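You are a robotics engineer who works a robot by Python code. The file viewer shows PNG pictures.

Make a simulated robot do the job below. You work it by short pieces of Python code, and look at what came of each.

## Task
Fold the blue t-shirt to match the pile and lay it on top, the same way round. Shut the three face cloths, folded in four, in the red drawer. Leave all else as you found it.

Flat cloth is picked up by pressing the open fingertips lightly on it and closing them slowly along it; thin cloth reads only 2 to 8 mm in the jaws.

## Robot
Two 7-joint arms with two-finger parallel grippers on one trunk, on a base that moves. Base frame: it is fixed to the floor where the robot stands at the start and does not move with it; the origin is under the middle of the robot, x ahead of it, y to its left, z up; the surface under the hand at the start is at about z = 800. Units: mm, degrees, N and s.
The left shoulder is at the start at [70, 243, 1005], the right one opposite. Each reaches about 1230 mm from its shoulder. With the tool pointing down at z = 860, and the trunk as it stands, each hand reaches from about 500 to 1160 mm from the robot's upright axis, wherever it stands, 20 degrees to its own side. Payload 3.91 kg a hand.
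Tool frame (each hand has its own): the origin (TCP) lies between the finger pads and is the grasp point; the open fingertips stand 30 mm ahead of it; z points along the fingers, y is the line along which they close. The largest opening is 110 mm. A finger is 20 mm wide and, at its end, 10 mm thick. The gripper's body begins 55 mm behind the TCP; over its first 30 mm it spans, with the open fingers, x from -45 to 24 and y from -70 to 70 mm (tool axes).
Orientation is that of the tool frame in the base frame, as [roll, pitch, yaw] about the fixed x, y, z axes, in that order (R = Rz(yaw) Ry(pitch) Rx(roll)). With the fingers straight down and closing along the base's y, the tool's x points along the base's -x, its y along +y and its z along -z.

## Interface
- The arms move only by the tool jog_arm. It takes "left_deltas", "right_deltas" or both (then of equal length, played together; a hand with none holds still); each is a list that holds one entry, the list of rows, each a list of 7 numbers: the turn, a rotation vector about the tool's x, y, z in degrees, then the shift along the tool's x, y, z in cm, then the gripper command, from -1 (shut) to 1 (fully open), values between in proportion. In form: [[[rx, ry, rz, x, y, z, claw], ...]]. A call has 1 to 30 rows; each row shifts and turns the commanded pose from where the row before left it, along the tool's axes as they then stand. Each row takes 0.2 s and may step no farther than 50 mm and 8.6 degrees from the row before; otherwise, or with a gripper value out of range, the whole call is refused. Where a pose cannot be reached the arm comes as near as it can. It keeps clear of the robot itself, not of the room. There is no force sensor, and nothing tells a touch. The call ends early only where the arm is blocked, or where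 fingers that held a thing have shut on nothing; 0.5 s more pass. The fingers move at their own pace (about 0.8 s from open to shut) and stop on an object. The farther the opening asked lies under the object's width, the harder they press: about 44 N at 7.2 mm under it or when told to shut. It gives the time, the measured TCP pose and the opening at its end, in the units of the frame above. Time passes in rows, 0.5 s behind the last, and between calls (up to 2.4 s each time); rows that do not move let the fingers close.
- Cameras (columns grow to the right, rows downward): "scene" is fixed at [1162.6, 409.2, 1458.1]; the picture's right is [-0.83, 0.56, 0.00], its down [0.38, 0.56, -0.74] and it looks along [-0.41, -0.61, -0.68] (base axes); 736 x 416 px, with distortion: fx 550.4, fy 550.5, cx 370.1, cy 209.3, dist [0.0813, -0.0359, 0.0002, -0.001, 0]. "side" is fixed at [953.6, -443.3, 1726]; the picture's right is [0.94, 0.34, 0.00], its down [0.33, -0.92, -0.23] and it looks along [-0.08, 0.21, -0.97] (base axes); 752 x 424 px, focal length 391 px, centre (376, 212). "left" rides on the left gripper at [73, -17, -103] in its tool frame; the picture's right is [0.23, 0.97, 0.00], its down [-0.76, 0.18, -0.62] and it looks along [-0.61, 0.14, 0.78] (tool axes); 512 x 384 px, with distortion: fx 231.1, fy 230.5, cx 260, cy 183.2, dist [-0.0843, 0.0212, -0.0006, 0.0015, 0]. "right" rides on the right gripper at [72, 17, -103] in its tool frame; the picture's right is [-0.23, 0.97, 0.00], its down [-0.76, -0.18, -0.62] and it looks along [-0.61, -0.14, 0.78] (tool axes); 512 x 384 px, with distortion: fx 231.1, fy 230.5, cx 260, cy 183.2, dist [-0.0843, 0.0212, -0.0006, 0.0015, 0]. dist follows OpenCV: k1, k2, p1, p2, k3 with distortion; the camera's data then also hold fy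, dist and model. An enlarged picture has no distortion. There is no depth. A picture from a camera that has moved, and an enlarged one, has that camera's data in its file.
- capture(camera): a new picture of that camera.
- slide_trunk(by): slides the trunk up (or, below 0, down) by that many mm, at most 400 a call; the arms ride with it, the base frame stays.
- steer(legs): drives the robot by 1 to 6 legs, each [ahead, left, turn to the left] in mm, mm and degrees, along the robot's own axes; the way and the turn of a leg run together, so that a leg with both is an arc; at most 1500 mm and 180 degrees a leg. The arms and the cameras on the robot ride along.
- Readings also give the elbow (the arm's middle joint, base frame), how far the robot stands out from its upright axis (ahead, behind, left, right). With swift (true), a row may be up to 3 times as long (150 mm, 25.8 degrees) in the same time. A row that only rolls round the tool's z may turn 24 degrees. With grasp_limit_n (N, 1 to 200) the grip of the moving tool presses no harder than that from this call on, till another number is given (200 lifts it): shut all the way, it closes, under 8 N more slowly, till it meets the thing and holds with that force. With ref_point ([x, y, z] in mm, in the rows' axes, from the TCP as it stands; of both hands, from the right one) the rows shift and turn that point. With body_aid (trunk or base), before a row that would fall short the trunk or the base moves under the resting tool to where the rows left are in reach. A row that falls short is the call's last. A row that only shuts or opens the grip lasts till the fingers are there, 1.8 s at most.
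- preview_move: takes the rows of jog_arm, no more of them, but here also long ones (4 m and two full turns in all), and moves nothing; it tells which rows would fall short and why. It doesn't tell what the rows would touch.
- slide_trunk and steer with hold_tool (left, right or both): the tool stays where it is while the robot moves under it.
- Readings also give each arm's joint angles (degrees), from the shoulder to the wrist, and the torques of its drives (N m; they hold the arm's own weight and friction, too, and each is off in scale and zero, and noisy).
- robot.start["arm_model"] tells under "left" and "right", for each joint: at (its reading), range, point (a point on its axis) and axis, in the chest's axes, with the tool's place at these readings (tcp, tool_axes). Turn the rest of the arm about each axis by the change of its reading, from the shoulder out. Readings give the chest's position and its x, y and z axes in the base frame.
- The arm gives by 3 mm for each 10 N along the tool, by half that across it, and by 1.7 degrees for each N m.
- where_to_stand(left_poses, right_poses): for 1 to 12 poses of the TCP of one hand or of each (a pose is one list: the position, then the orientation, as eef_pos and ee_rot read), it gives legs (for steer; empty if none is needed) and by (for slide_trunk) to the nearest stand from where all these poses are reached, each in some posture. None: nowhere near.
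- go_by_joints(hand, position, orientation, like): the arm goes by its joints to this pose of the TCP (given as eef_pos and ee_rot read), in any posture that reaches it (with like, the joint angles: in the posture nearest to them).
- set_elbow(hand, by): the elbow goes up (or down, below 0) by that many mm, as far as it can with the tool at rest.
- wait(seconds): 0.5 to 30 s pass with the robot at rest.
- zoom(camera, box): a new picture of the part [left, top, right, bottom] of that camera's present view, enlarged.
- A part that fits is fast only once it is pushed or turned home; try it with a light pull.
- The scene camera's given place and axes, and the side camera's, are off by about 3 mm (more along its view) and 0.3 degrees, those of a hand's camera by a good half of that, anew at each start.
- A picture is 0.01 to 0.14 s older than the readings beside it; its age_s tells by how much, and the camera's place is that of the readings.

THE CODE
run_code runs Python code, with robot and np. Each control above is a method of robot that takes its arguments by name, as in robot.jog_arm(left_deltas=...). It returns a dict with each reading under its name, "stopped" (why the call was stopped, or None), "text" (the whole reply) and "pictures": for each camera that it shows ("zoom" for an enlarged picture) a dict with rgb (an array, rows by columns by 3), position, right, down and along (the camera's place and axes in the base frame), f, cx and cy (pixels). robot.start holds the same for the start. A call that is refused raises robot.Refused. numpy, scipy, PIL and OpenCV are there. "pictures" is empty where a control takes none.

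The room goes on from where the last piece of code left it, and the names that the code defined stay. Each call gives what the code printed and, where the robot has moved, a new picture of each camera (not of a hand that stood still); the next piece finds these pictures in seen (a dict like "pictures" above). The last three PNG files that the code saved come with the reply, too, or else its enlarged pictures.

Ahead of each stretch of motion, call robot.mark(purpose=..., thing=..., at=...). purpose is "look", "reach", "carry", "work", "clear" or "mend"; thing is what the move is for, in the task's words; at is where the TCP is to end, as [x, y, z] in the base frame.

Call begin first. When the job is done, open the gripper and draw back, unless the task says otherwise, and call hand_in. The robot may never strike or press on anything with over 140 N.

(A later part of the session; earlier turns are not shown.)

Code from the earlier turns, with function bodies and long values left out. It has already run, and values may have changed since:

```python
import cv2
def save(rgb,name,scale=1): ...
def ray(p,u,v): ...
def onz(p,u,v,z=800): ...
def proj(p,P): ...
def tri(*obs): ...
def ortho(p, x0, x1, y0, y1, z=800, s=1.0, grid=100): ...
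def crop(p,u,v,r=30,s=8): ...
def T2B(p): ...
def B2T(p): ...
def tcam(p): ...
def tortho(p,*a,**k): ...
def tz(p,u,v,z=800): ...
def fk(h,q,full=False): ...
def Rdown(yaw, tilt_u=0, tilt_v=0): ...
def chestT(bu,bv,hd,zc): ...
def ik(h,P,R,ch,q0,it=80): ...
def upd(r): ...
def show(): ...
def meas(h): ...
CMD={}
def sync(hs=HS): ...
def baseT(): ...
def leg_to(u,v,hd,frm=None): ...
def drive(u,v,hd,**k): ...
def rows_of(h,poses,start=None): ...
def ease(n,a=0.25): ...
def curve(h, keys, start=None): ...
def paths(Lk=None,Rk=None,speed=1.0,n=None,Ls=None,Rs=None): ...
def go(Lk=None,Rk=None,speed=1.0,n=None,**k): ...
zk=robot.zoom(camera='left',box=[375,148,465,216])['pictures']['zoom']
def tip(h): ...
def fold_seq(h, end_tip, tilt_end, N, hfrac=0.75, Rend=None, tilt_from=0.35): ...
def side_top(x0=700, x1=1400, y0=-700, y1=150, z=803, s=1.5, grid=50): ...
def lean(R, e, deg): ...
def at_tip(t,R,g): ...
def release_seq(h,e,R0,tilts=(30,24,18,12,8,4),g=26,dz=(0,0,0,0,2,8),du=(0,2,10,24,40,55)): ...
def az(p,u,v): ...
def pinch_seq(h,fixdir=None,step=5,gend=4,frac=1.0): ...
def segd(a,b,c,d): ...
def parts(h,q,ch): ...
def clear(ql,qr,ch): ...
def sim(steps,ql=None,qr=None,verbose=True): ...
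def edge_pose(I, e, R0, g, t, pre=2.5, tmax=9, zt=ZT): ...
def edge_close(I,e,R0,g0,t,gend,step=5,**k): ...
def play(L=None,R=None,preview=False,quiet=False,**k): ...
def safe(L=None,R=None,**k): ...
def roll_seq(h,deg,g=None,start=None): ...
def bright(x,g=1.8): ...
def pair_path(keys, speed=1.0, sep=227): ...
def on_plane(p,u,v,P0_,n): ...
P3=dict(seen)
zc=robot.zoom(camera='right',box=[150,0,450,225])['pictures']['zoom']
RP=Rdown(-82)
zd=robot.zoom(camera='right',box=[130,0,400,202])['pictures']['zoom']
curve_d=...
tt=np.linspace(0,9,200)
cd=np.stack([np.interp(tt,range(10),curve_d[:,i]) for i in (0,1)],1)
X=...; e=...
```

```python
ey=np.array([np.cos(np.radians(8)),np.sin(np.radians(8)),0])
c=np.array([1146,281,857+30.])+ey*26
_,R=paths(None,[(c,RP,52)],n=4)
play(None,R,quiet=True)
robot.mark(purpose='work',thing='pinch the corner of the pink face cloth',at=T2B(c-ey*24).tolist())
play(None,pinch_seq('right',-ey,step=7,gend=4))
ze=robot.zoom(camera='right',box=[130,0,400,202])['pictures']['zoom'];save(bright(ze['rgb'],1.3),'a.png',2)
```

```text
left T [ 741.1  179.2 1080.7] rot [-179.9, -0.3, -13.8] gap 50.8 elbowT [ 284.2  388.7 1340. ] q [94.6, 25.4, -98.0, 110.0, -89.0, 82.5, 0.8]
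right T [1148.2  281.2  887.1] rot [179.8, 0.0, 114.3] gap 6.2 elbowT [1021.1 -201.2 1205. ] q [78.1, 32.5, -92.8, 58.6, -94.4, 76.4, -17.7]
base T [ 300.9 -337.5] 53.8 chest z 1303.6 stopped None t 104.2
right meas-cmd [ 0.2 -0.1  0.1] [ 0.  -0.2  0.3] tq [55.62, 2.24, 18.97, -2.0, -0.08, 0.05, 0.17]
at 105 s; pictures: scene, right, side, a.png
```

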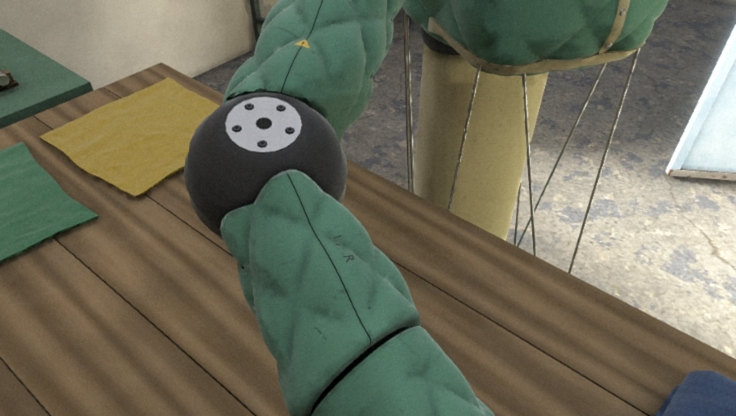

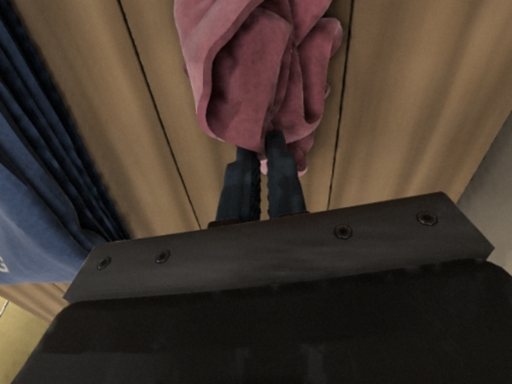

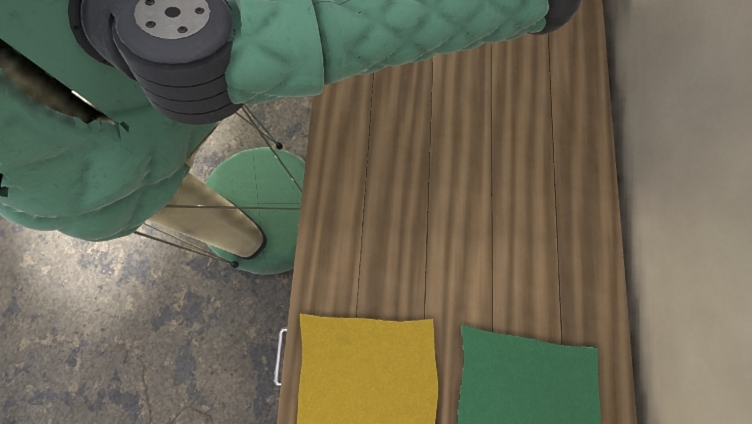

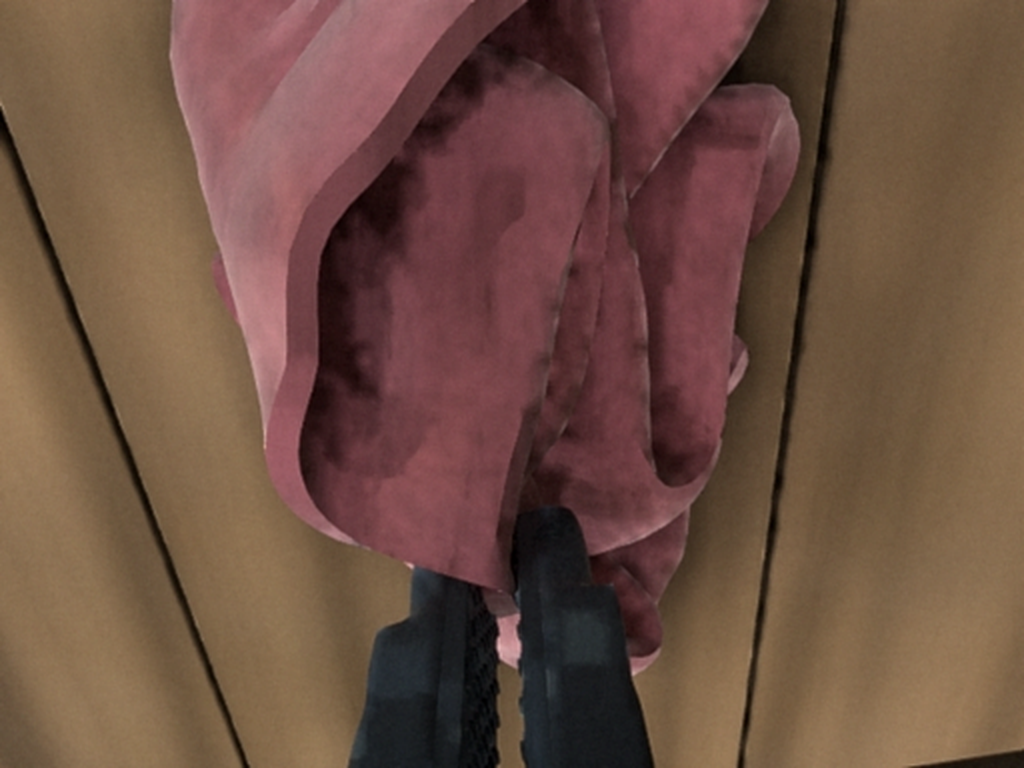

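```python
robot.mark(purpose='carry',thing='the pink face cloth to the free middle of the table',at=T2B([1100,130,1150]).tolist())
safe(None,paths(None,[([1146,272,980],RP,0),([1125,215,1080],RP,0)],speed=0.6)[1])
ze=robot.zoom(camera='right',box=[130,0,400,202])['pictures']['zoom'];save(bright(ze['rgb'],1.3),'a.png',2)
```

```text
8 rows: every row is in reach
left T [ 741.1  179.5 1080.6] rot [-179.9, -0.3, -13.8] gap 50.8 elbowT [ 283.2  389.  1338. ] q [94.6, 25.5, -97.9, 110.0, -88.8, 82.5, 0.7]
right T [1125.   215.1 1080.4] rot [179.8, -0.1, 114.3] gap 6.2 elbowT [1063.6 -292.5 1295. ] q [89.0, 43.8, -90.7, 78.6, -91.1, 88.0, -9.8]
base T [ 300.8 -337.5] 53.8 chest z 1302.3 stopped None t 106.8
right meas-cmd [-0.   0.1  0.4] [ 0.1 -0.2  0.3] tq [50.97, -0.81, 22.14, -2.44, -0.14, 0.13, 0.14]
at 107 s; pictures: scene, right, side, a.png
```

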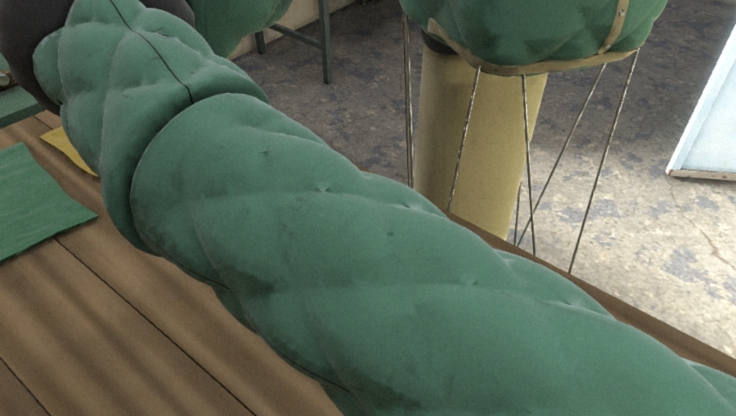

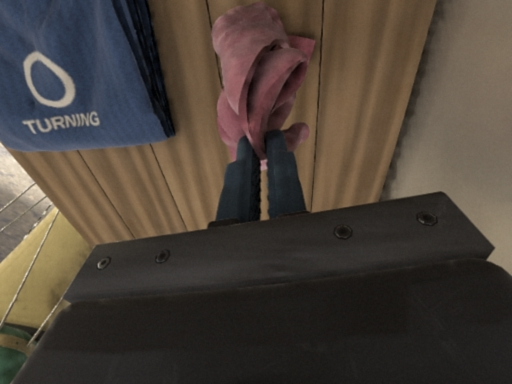

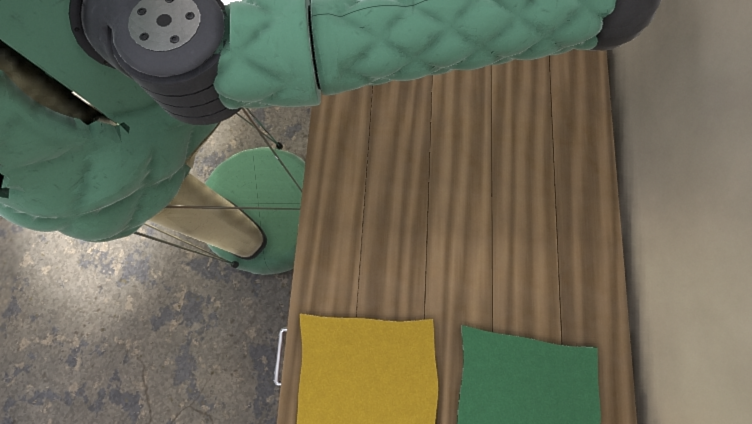

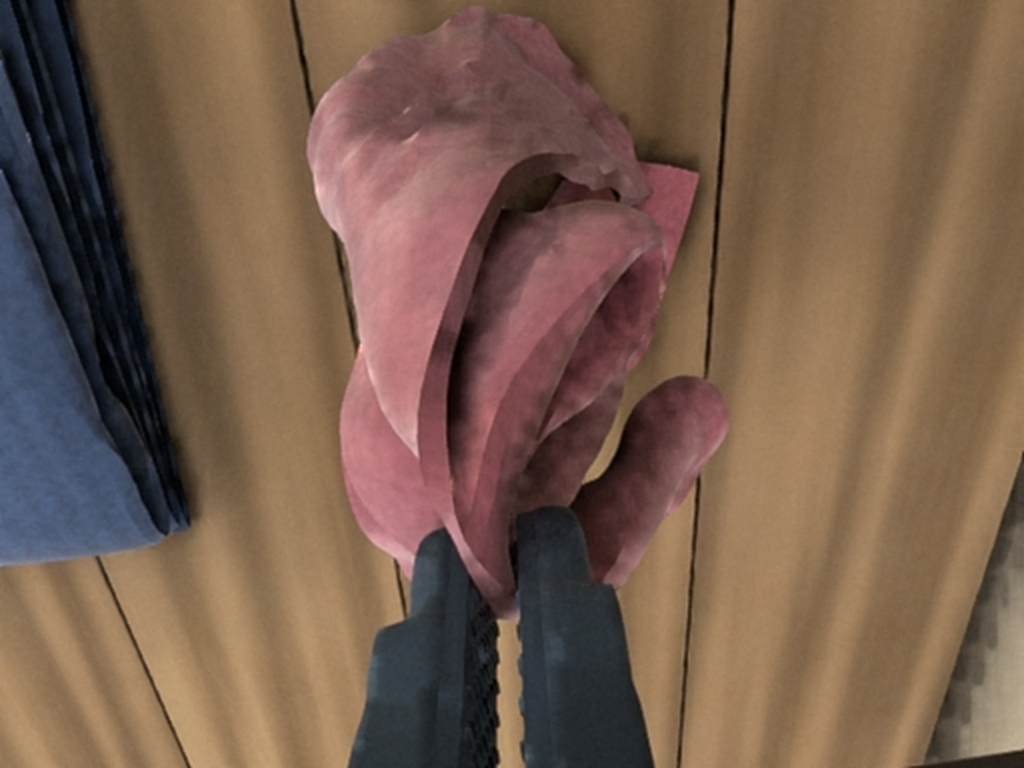

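```python
robot.mark(purpose='carry',thing='the pink face cloth to the free middle of the table',at=T2B([910,-590,1270]).tolist())
safe(None,paths(None,[([1095,110,1180],RP,0),([1040,-10,1270],Rdown(-50),0)],speed=0.7)[1],quiet=True)
show()
r=drive(230,-200,0)
```

```text
11 rows: every row is in reach
left T [ 741.1  179.1 1080.8] rot [-179.9, -0.3, -13.8] gap 50.8 elbowT [ 283.2  389.  1338. ] q [94.4, 25.6, -98.0, 109.8, -88.9, 82.4, 0.5]
right T [1040.4  -11.2 1270.1] rot [179.8, -0.1, 146.0] gap 6.2 elbowT [1070.1 -505.5 1353. ] q [100.2, 66.0, -84.2, 110.3, -81.3, 102.2, -31.0]
base T [ 300.9 -337.5] 53.8 chest z 1303.7 stopped None t 110.9
left T [ 905.4 -248.5 1080.7] rot [-179.9, -0.1, -67.4] gap 50.8 elbowT [ 802.4  244.3 1338.9] q [94.5, 25.5, -98.0, 109.7, -88.9, 82.5, 0.4]
right T [ 929.7 -602.2 1269.9] rot [179.9, -0.2, 92.4] gap 6.2 elbowT [ 549.  -918.9 1353. ] q [100.2, 66.0, -84.2, 110.3, -81.2, 102.3, -30.9]
base T [ 230.3 -200.2] 0.2 chest z 1303.7 stopped None t 114.3
at 115 s; pictures: scene, right, left, side
```

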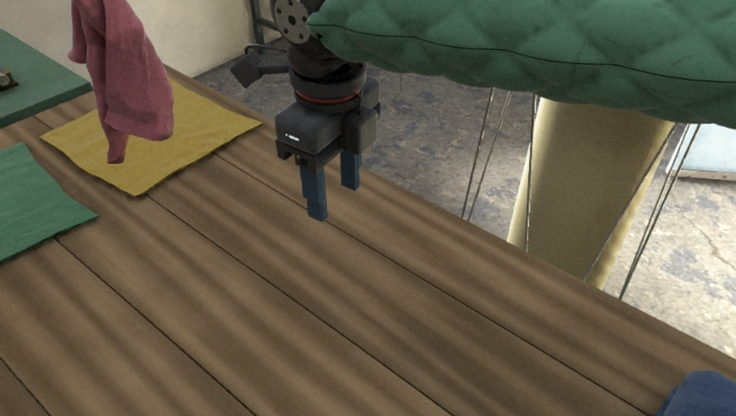

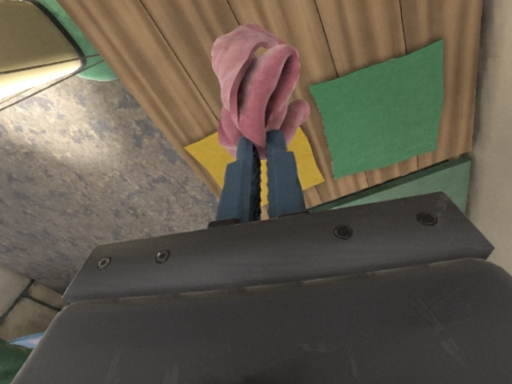

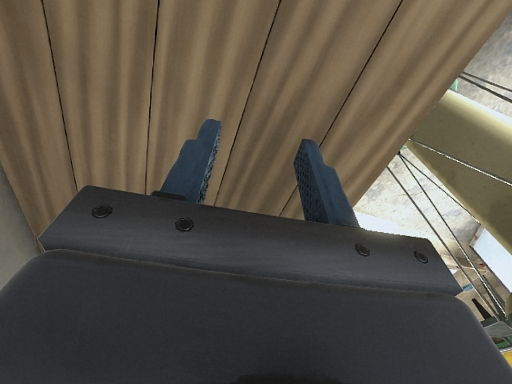

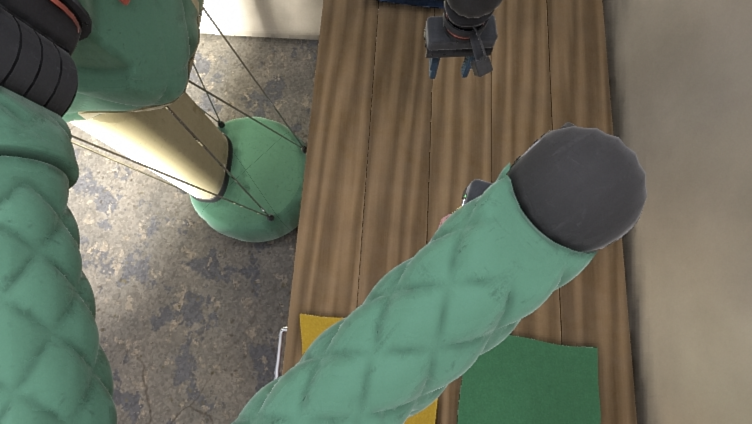

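```python
zs=robot.zoom(camera='scene',box=[0,0,320,181])['pictures']['zoom'];save(bright(zs['rgb'],1.4),'a.png',1.8)
zr=robot.zoom(camera='right',box=[170,10,370,160])['pictures']['zoom'];save(bright(zr['rgb'],1.2),'b.png',2)
for q in [(115,163),(160,139),(75,60)]: print(on_plane(seen['scene'],*q,[930,-602,1000],[0.4,0.9,0]))
```

```text
[ 975.9 -622.4  957.9]
[ 913.7 -594.8  979.4]
[ 973.8 -621.5 1118.7]
at 118 s; pictures: a.png, b.png
```

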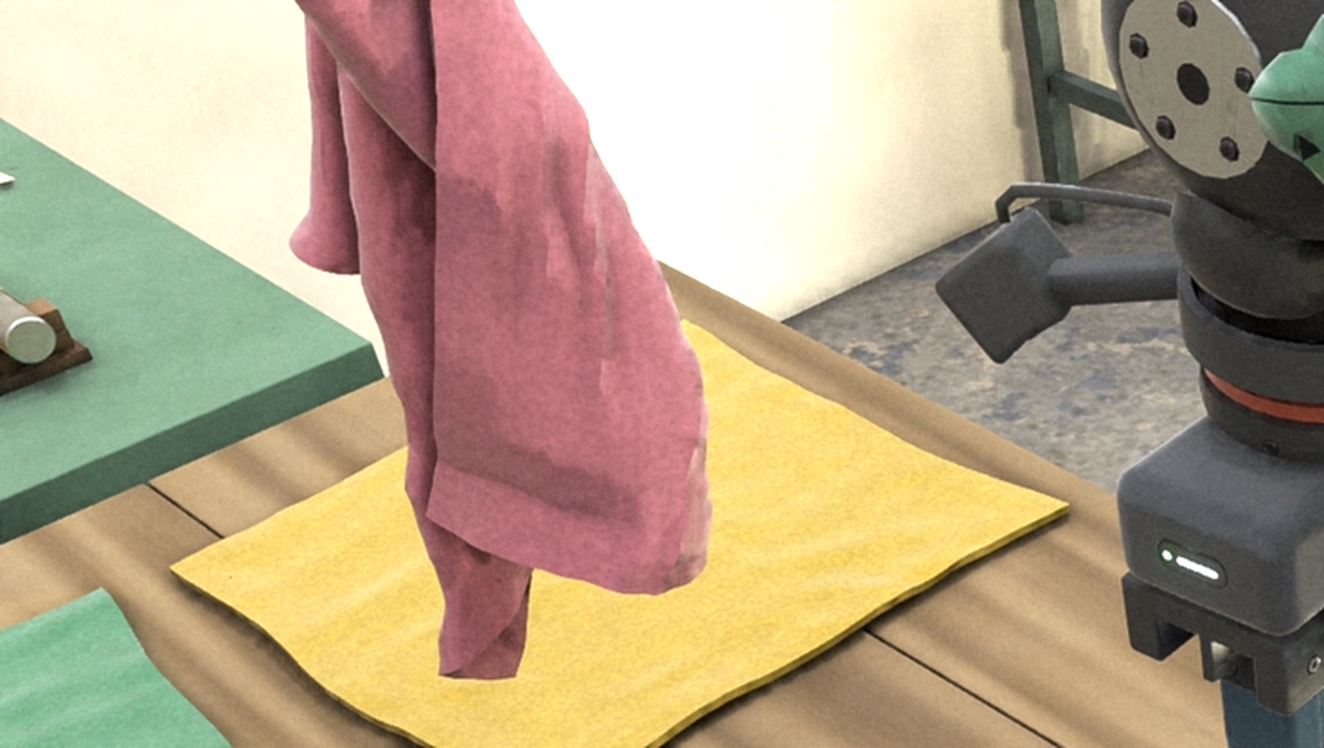

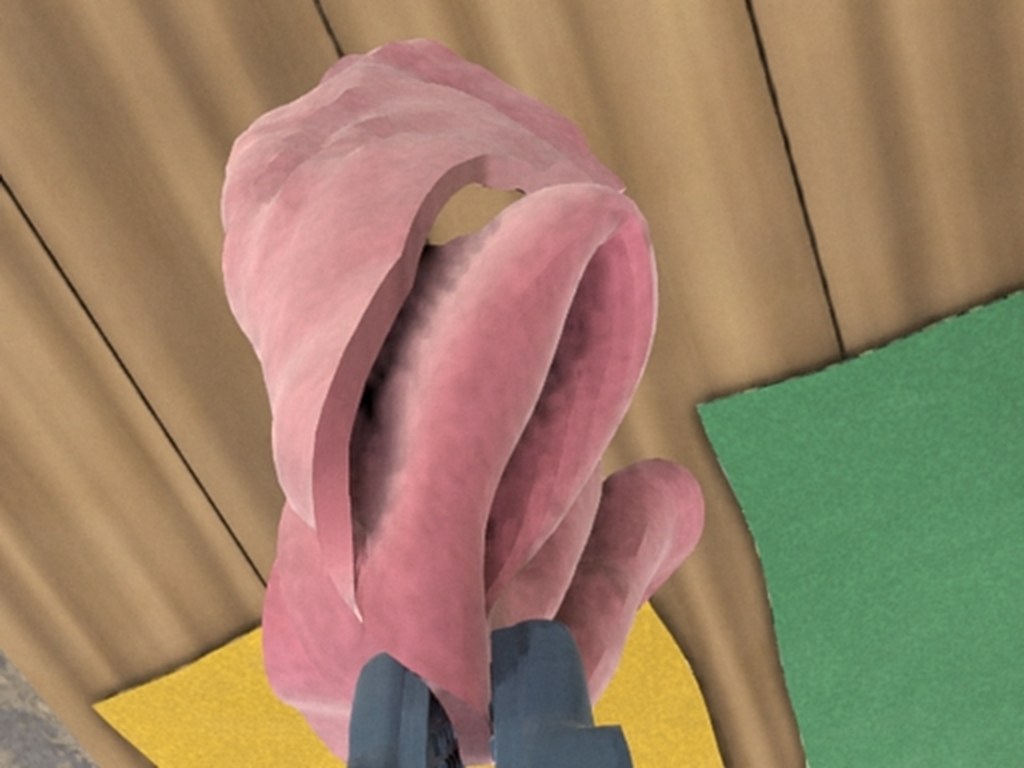

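```python
ks=1.8;kr=2
def zpt(z,p,k): return (z,p[0]/k,p[1]/k)
X,e=tri(zpt(zs,(428,515),ks),zpt(zr,(625,190),kr));print('corner',B2T(X),e)
def epi(za,pa,ka,zb,kb,img,col=(0,255,255),rng=(300,1200)):
    o,d=ray(za,pa[0]/ka,pa[1]/ka);ts=np.arange(rng[0],rng[1],20.);P=o+ts[:,None]*d
    ok=(P-zb['position'])@zb['along']>20
    uv=proj(zb,P)*kb
    for t,p,w,k_ in zip(ts,P,uv,ok):
        if k_ and 0<w[0]<img.shape[1] and 0<w[1]<img.shape[0]:
            cv2.circle(img,(int(w[0]),int(w[1])),3,col,-1);q=B2T(p);cv2.putText(img,f'{q[0]:.0f},{q[1]:.0f},{q[2]:.0f}',(int(w[0])+5,int(w[1])),0,0.4,col,1)
img=cv2.resize(np.asarray(zr['rgb']).astype(np.uint8),None,fx=2,fy=2,interpolation=cv2.INTER_CUBIC)
epi(zs,(428,515),ks,zr,kr,img,(0,255,255));epi(zs,(660,593),ks,zr,kr,img,(255,255,0));epi(zs,(437,20),ks,zr,kr,img,(255,255,255));epi(zs,(517,678),ks,zr,kr,img,(0,255,0))
save(img,'a.png')
```

```text
corner [ 982.1 -587.3 1043.1] [0.3, 0.3]
at 118 s; pictures: a.png
```

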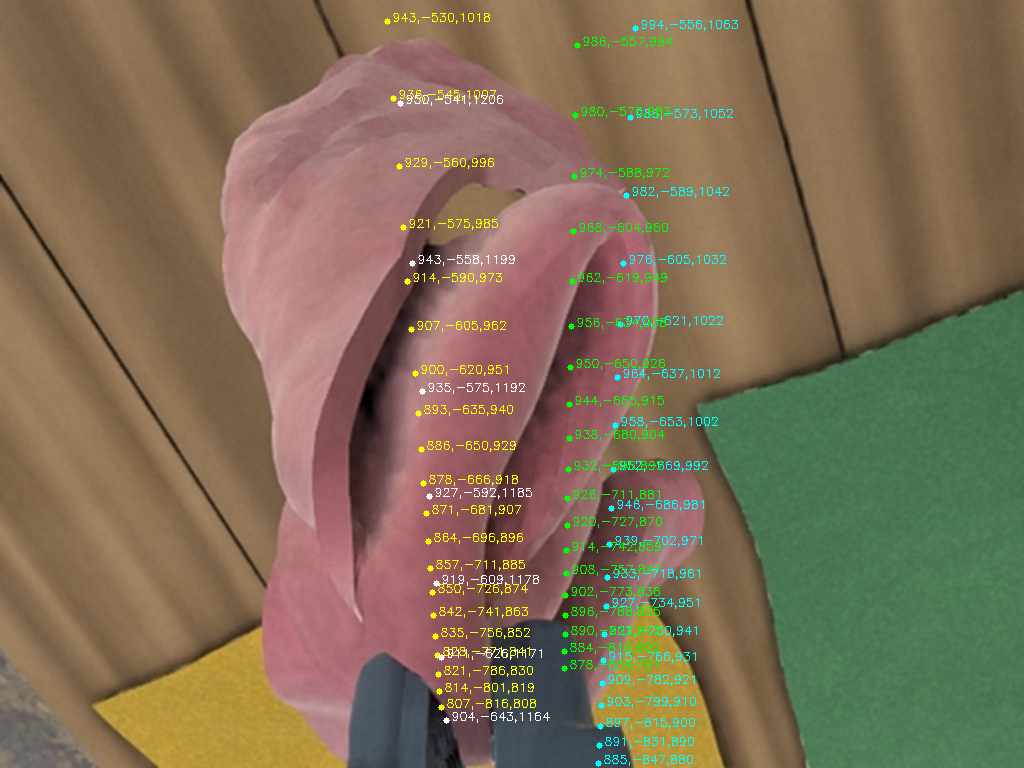

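```python
RQ=Rdown(-70)
L,R=paths([([880,-60,1060],Rdown(60),45),([880,-20,1020],Rdown(30),45),([880,-20,1000],Rdown(10),45),([885,-40,985],Rdown(0),45)],
          [([935,-400,1230],Rdown(-80),0),([940,-290,1135],RQ,0),([940,-400,990],RQ,0),([940,-545,862],lean(RQ,[0,-1,0],20),0)],speed=0.65)
robot.mark(purpose='work',thing='trail the pink face cloth out on the table',at=T2B([940,-545,862]).tolist())
safe(L,R)
save(side_top(750,1150,-650,-150,810,2.4,50),'a.png')
```

```text
26 rows: every row is in reach
left T [884.6 -38.5 983.5] rot [-179.9, -0.2, -164.0] gap 44.6 elbowT [ 694.5  415.7 1297. ] q [90.2, 46.9, -105.1, 118.8, -97.4, 76.7, -107.3]
right T [ 939.9 -545.   862.1] rot [172.8, -18.6, 127.4] gap 6.2 elbowT [ 559.2 -905.2 1205. ] q [69.1, 63.1, -91.7, 103.8, -88.2, 59.5, -73.9]
base T [ 230.4 -200.3] 0.3 chest z 1304.5 stopped None t 125.4
left meas-cmd [-0.4  1.5 -1.5] [-0.1  0.2  0. ] tq [29.23, -0.66, 15.33, 1.65, 0.3, -0.02, -0.12]
right meas-cmd [-0.1  0.   0.1] [-0.1 -0.1  0.2] tq [35.17, 9.88, 20.14, 0.99, -0.11, -0.11, 0.2]
at 125 s; pictures: scene, right, left, side, a.png
```

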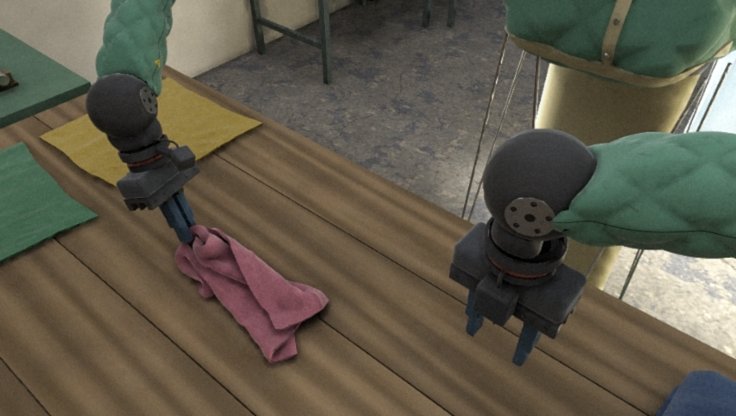

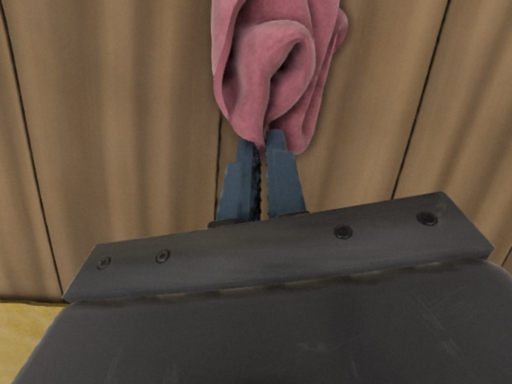

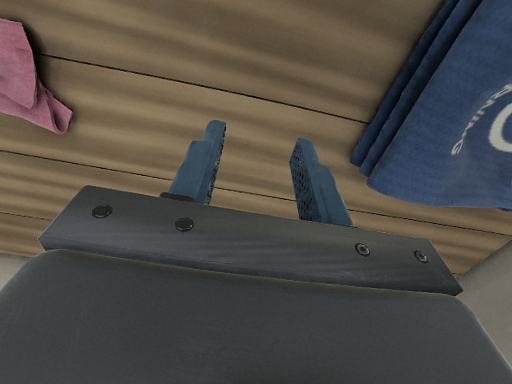

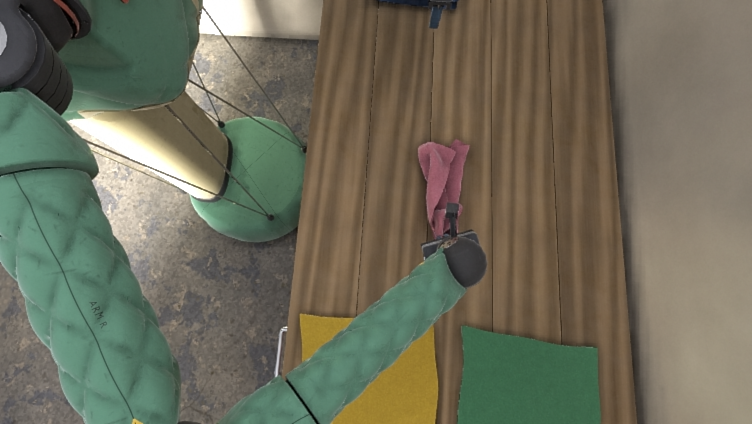

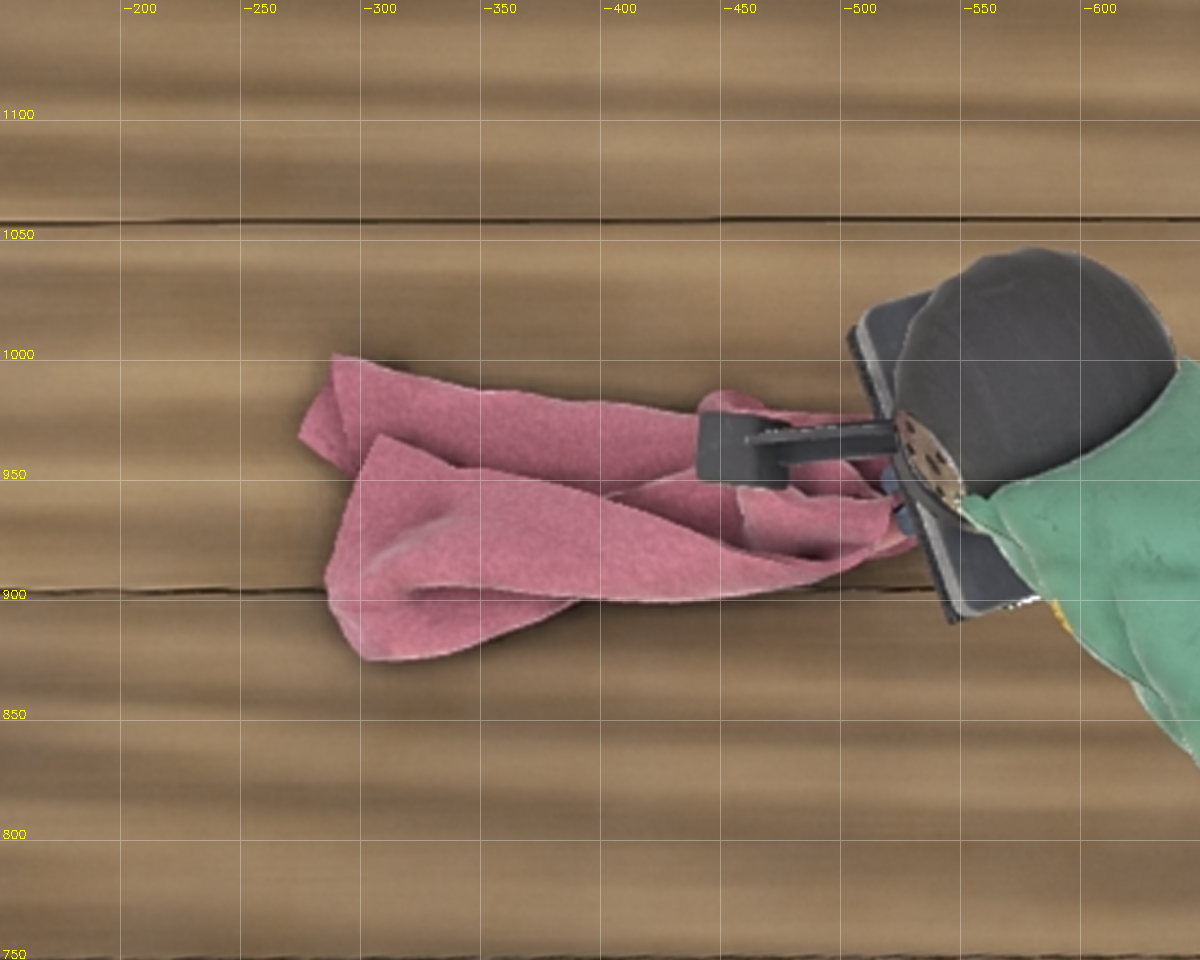

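```python
zs=robot.zoom(camera='scene',box=[140,215,400,375])['pictures']['zoom'];save(bright(zs['rgb'],1.4),'a.png',1.8)
zl=robot.zoom(camera='left',box=[0,5,130,150])['pictures']['zoom'];save(bright(zl['rgb'],1.2),'b.png',2)
zt_=robot.zoom(camera='side',box=[380,120,520,250])['pictures']['zoom'];save(bright(zt_['rgb'],1.1),'c.png',2)
```

```text
at 125 s; pictures: a.png, b.png, c.png
```

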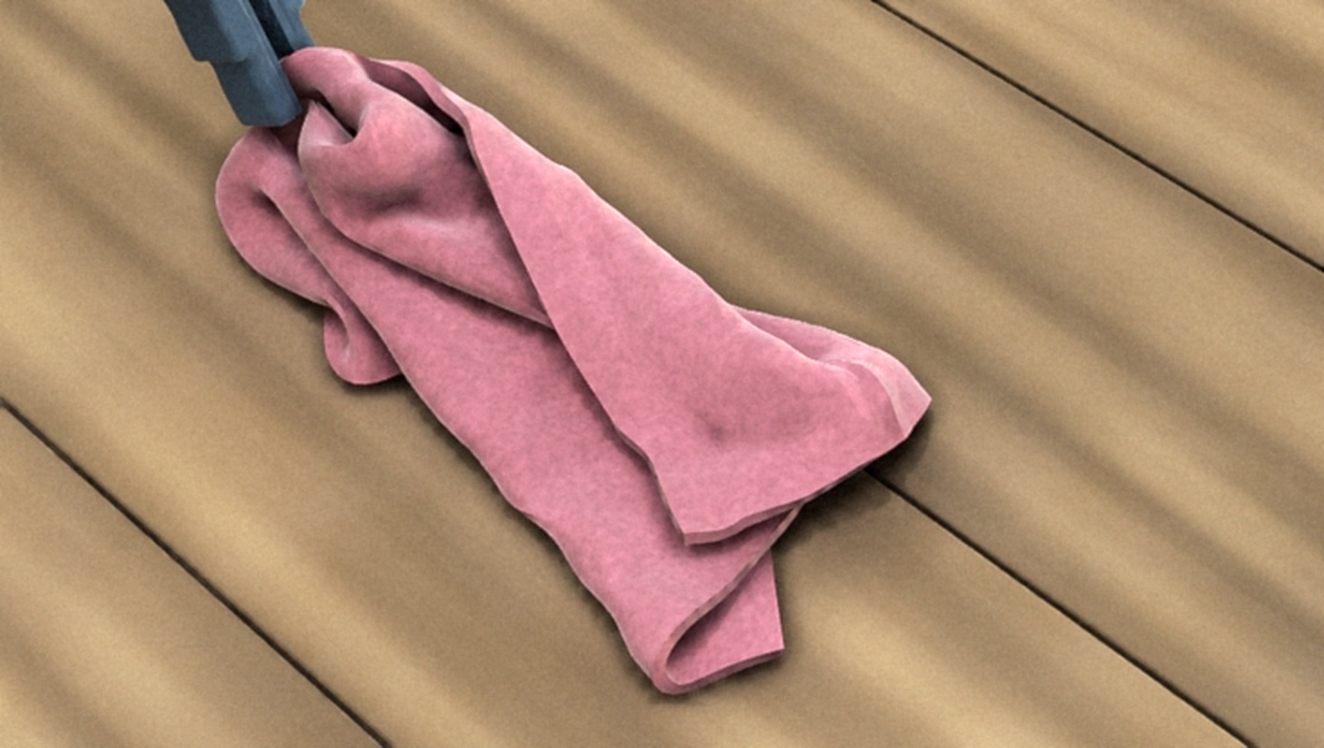

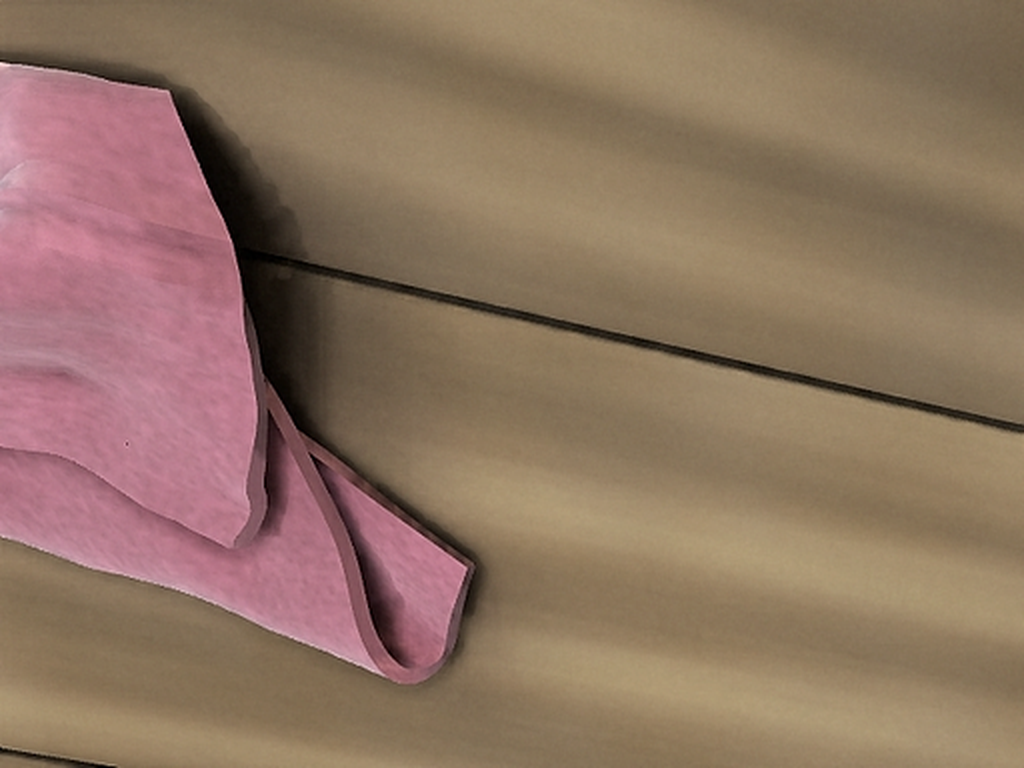

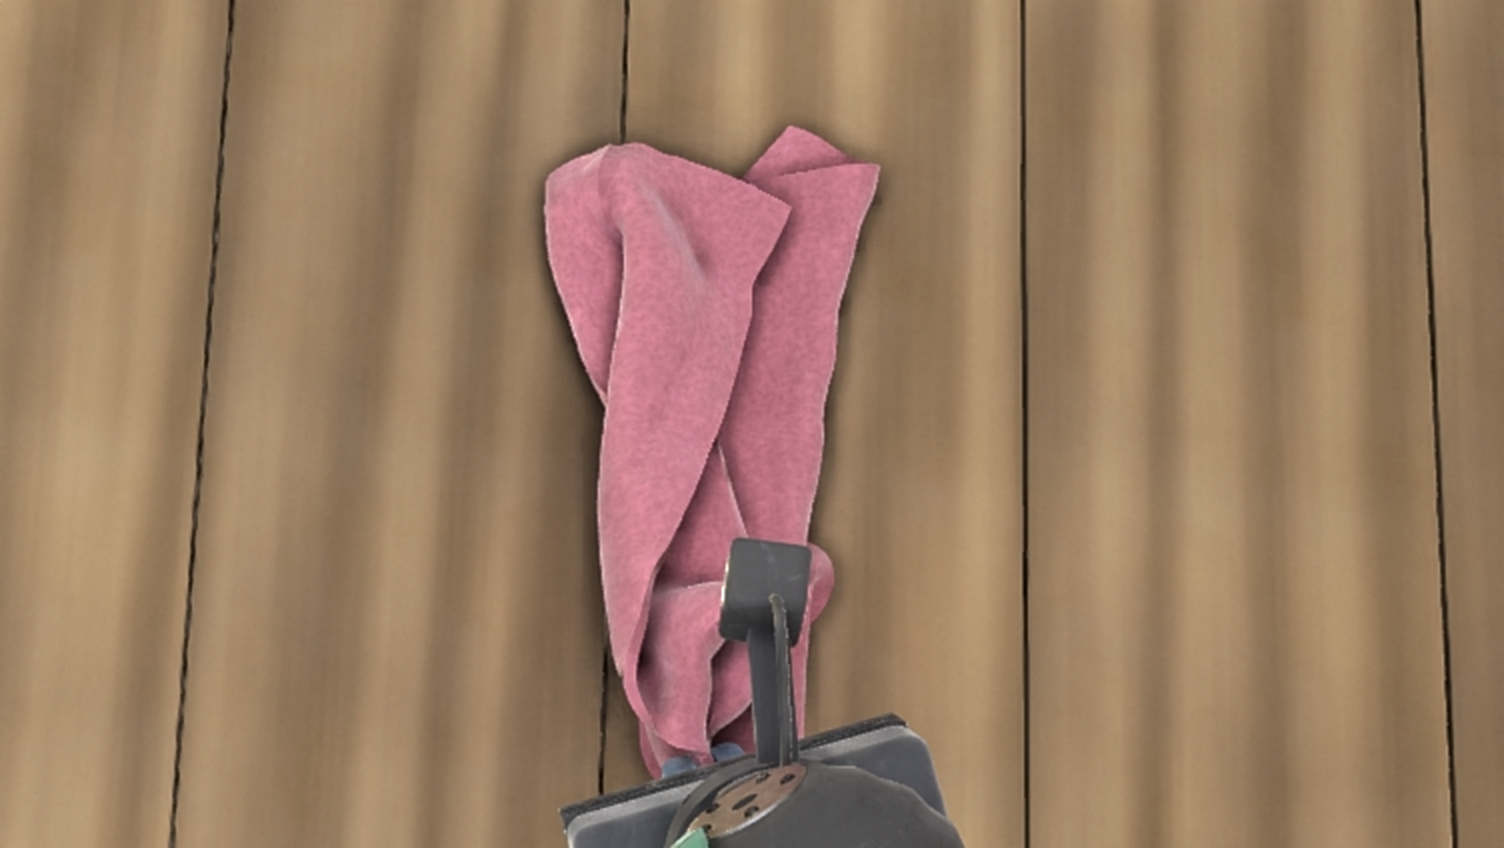

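```python
for nm,a,b,c in (('Ca',(686,534),(234,545),(790,207)),('T',(783,650),(470,566),(790,126)),('U1',(931,400),(168,91),(547,178)),('U2',(660,680),(398,680),(879,165))):
    X,e=tri(zpt(zs,a,1.8),zpt(zl,b,2),zpt(zt_,c,2));print(nm,B2T(X),e,'| no side',B2T(tri(zpt(zs,a,1.8),zpt(zl,b,2))[0]))
def match(za,ka,pts,zb,kb,curve):
    curve=np.array(curve,float);tt=np.linspace(0,len(curve)-1,150);cd=np.stack([np.interp(tt,range(len(curve)),curve[:,i]) for i in (0,1)],1)
    for a in pts:
        res=[tri(zpt(za,a,ka),zpt(zb,b,kb)) for b in cd];i=np.argmin([r[1][0] for r in res]);print(a,B2T(res[i][0]),res[i][1],cd[i])
print('top flap, end edge');match(zs,1.8,[(720,531),(770,510),(810,495),(865,465),(905,437)],zt_,2,[(790,207),(745,180),(690,160),(640,143),(610,146),(570,163)])
print('top flap, side edge');match(zs,1.8,[(665,495),(648,460),(615,428),(555,330)],zt_,2,[(790,207),(770,250),(752,290),(748,340),(720,440),(690,505)])
print('middle layer end edge');match(zs,1.8,[(680,632),(720,595),(770,545)],zt_,2,[(879,165),(840,165),(800,171),(755,181),(720,190)])
```

```text
Ca [ 968.3 -313.7  820.5] [1.6, 0.1, 1.5] | no side [ 969.1 -315.2  819. ]
T [ 970.7 -273.   803.1] [1.5, 0.2, 1.4] | no side [ 971.4 -274.5  801.4]
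U1 [ 877.1 -301.8  805.1] [1.8, 0.9, 1.4] | no side [ 877.2 -304.2  802.3]
U2 [1003.1 -290.6  812.6] [2.4, 2.3, 1.1] | no side [1003.8 -291.4  811.8]
top flap, end edge
(720, 531) [ 961.6 -308.7  818.6] [0.1, 0.1] [774.9 197.9]
(770, 510) [ 947.6 -302.   819.9] [0.0, 0.0] [739.1 177.9]
(810, 495) [ 935.7 -297.6  818.7] [0.1, 0.1] [707.7 166.4]
(865, 465) [ 917.5 -292.3  819.3] [0.2, 0.2] [660.8 150.1]
(905, 437) [ 901.5 -290.9  818.1] [0.1, 0.1] [618.3 145.2]
top flap, side edge
(665, 495) [ 956.5 -341.   802.3] [0.0, 0.0] [751.8 292.3]
(648, 460) [ 954.7 -349.1  811.2] [0.0, 0.0] [750.9 304.1]
(615, 428) [ 953.6 -364.8  812.7] [0.1, 0.1] [747.4 342. ]
(555, 330) [ 943.8 -402.4  821.3] [0.0, 0.0] [723.  429.3]
middle layer end edge
(680, 632) [ 992.6 -292.9  817.7] [0.1, 0.1] [857. 165.]
(720, 595) [ 975.5 -294.7  814.9] [0.0, 0.0] [810.2 169.5]
(770, 545) [ 951.5 -299.5  808.8] [0.1, 0.1] [744.4 183.7]
at 125 s; pictures: none, as the robot has not moved
```

```python
en=np.array([np.sin(np.radians(23)),np.cos(np.radians(23)),0]);RA=Rdown(-23)
Iin=np.array([941,-299.5,0])-en*40
cA=Iin+en*25+[0,0,814+30]
robot.mark(purpose='reach',thing='the top corner of the pink face cloth',at=T2B(cA).tolist())
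P,R0=CMD['right']
Rrel=[(P,R0,30),(P+[0,-3,4],R0,45)]
_,R1=paths(None,[([960,-570,930],Rdown(-90),45),([1075,-520,985],Rdown(-160),45)],Rs=Rrel[-1])
L1,_=paths([(cA+[0,20,80],RA,50),(cA+[0,0,22],RA,50)],None,n=len(R1)+2)
safe(L1,Rrel+R1)
zl=robot.zoom(camera='left',box=[130,0,400,202])['pictures']['zoom'];save(bright(zl['rgb'],1.2),'a.png',2)
```

```text
16 rows: every row is in reach
left T [ 935.1 -311.9  865.4] rot [-179.8, 0.0, 173.4] gap 50.8 elbowT [ 823.2  157.2 1218. ] q [81.9, 15.7, -106.1, 95.3, -100.4, 72.4, -120.3]
right T [1075.1 -520.8  984. ] rot [-180.0, 0.2, 36.1] gap 45.0 elbowT [ 674.9 -828.1 1247. ] q [81.5, 49.6, -90.4, 92.1, -96.3, 83.2, 22.9]
base T [ 230.5 -200.2] 0.3 chest z 1302.4 stopped None t 129.8
left meas-cmd [ 0.   1.4 -0.6] [-0.2  0.1  0.4] tq [34.01, -1.33, 16.06, 2.72, 0.04, -0.03, -0.34]
right meas-cmd [ 0.1 -0.8 -1. ] [-0.1  0.2  0.1] tq [46.32, 2.5, 21.34, -1.83, -0.16, -0.06, 0.11]
at 130 s; pictures: scene, right, left, side, a.png
```

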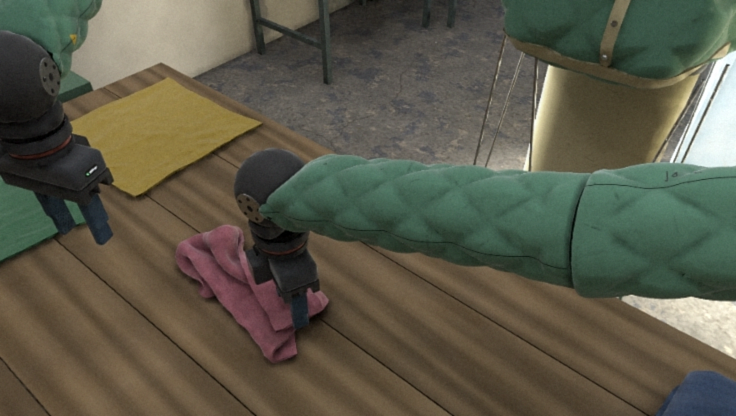

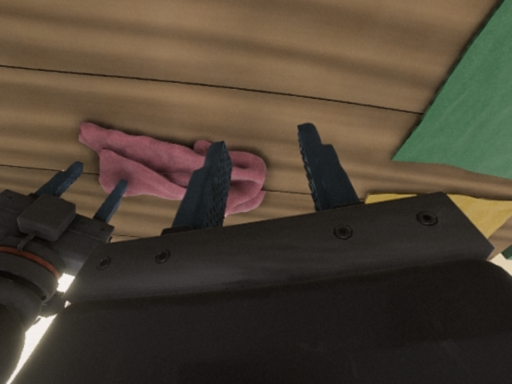

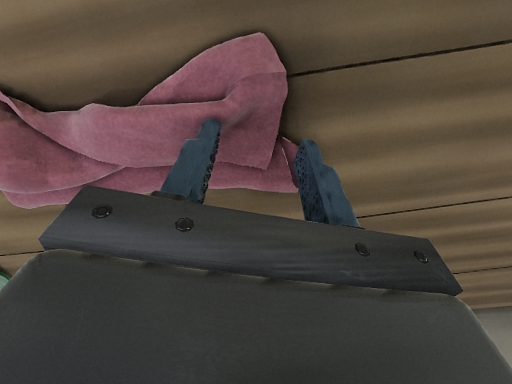

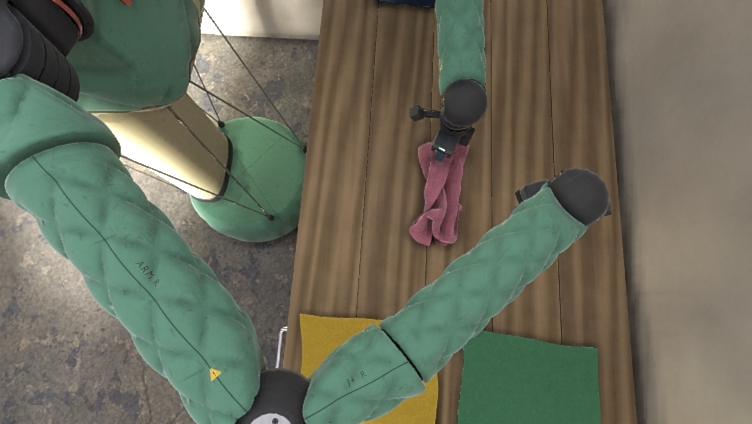

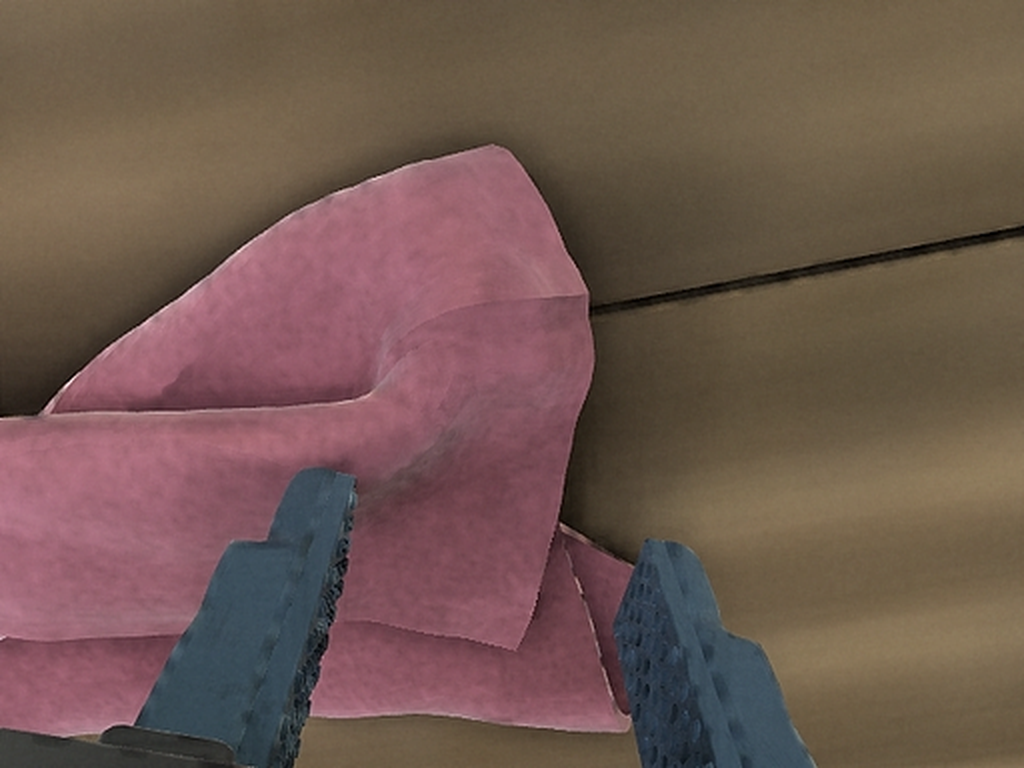

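```python
print(tz(zl,517/2,650/2,821))
off=meas('left')[0]-CMD['left'][0]
play(paths([(cA+[2,-1,1]-off,RA,50)],None,n=4)[0],None,quiet=True)
print(meas('left')[0],meas('left')[0]-CMD['left'][0])
robot.mark(purpose='work',thing='pinch the top corner of the pink face cloth',at=T2B(cA-en*22).tolist())
play(pinch_seq('left',-en,step=6,gend=6),None)
zl=robot.zoom(camera='left',box=[130,0,400,202])['pictures']['zoom'];save(bright(zl['rgb'],1.2),'a.png',2)
zs=robot.zoom(camera='scene',box=[200,260,400,375])['pictures']['zoom'];save(bright(zs['rgb'],1.4),'b.png',1.5)
```

```text
[ 966.3 -312.3  821. ]
[ 936.1 -314.6  844.9] [-1.   1.  -0.7]
left T [ 927.9 -335.   845.2] rot [-180.0, -0.2, 172.9] gap 7.1 elbowT [ 824.6  132.9 1204. ] q [80.5, 13.1, -106.6, 93.3, -101.3, 71.9, -119.8]
right T [1075.  -520.8  984. ] rot [-180.0, 0.2, 36.1] gap 45.0 elbowT [ 675.2 -827.1 1247. ] q [81.5, 49.6, -90.4, 92.1, -96.3, 83.2, 22.9]
base T [ 230.4 -200.3] 0.3 chest z 1302.4 stopped None t 137.9
left meas-cmd [-0.6  0.9 -0.4] [ 0.1  0.2 -0.1] tq [33.71, -1.54, 16.2, 2.04, 0.19, 0.03, -0.36]
at 138 s; pictures: scene, left, side, a.png, b.png
```

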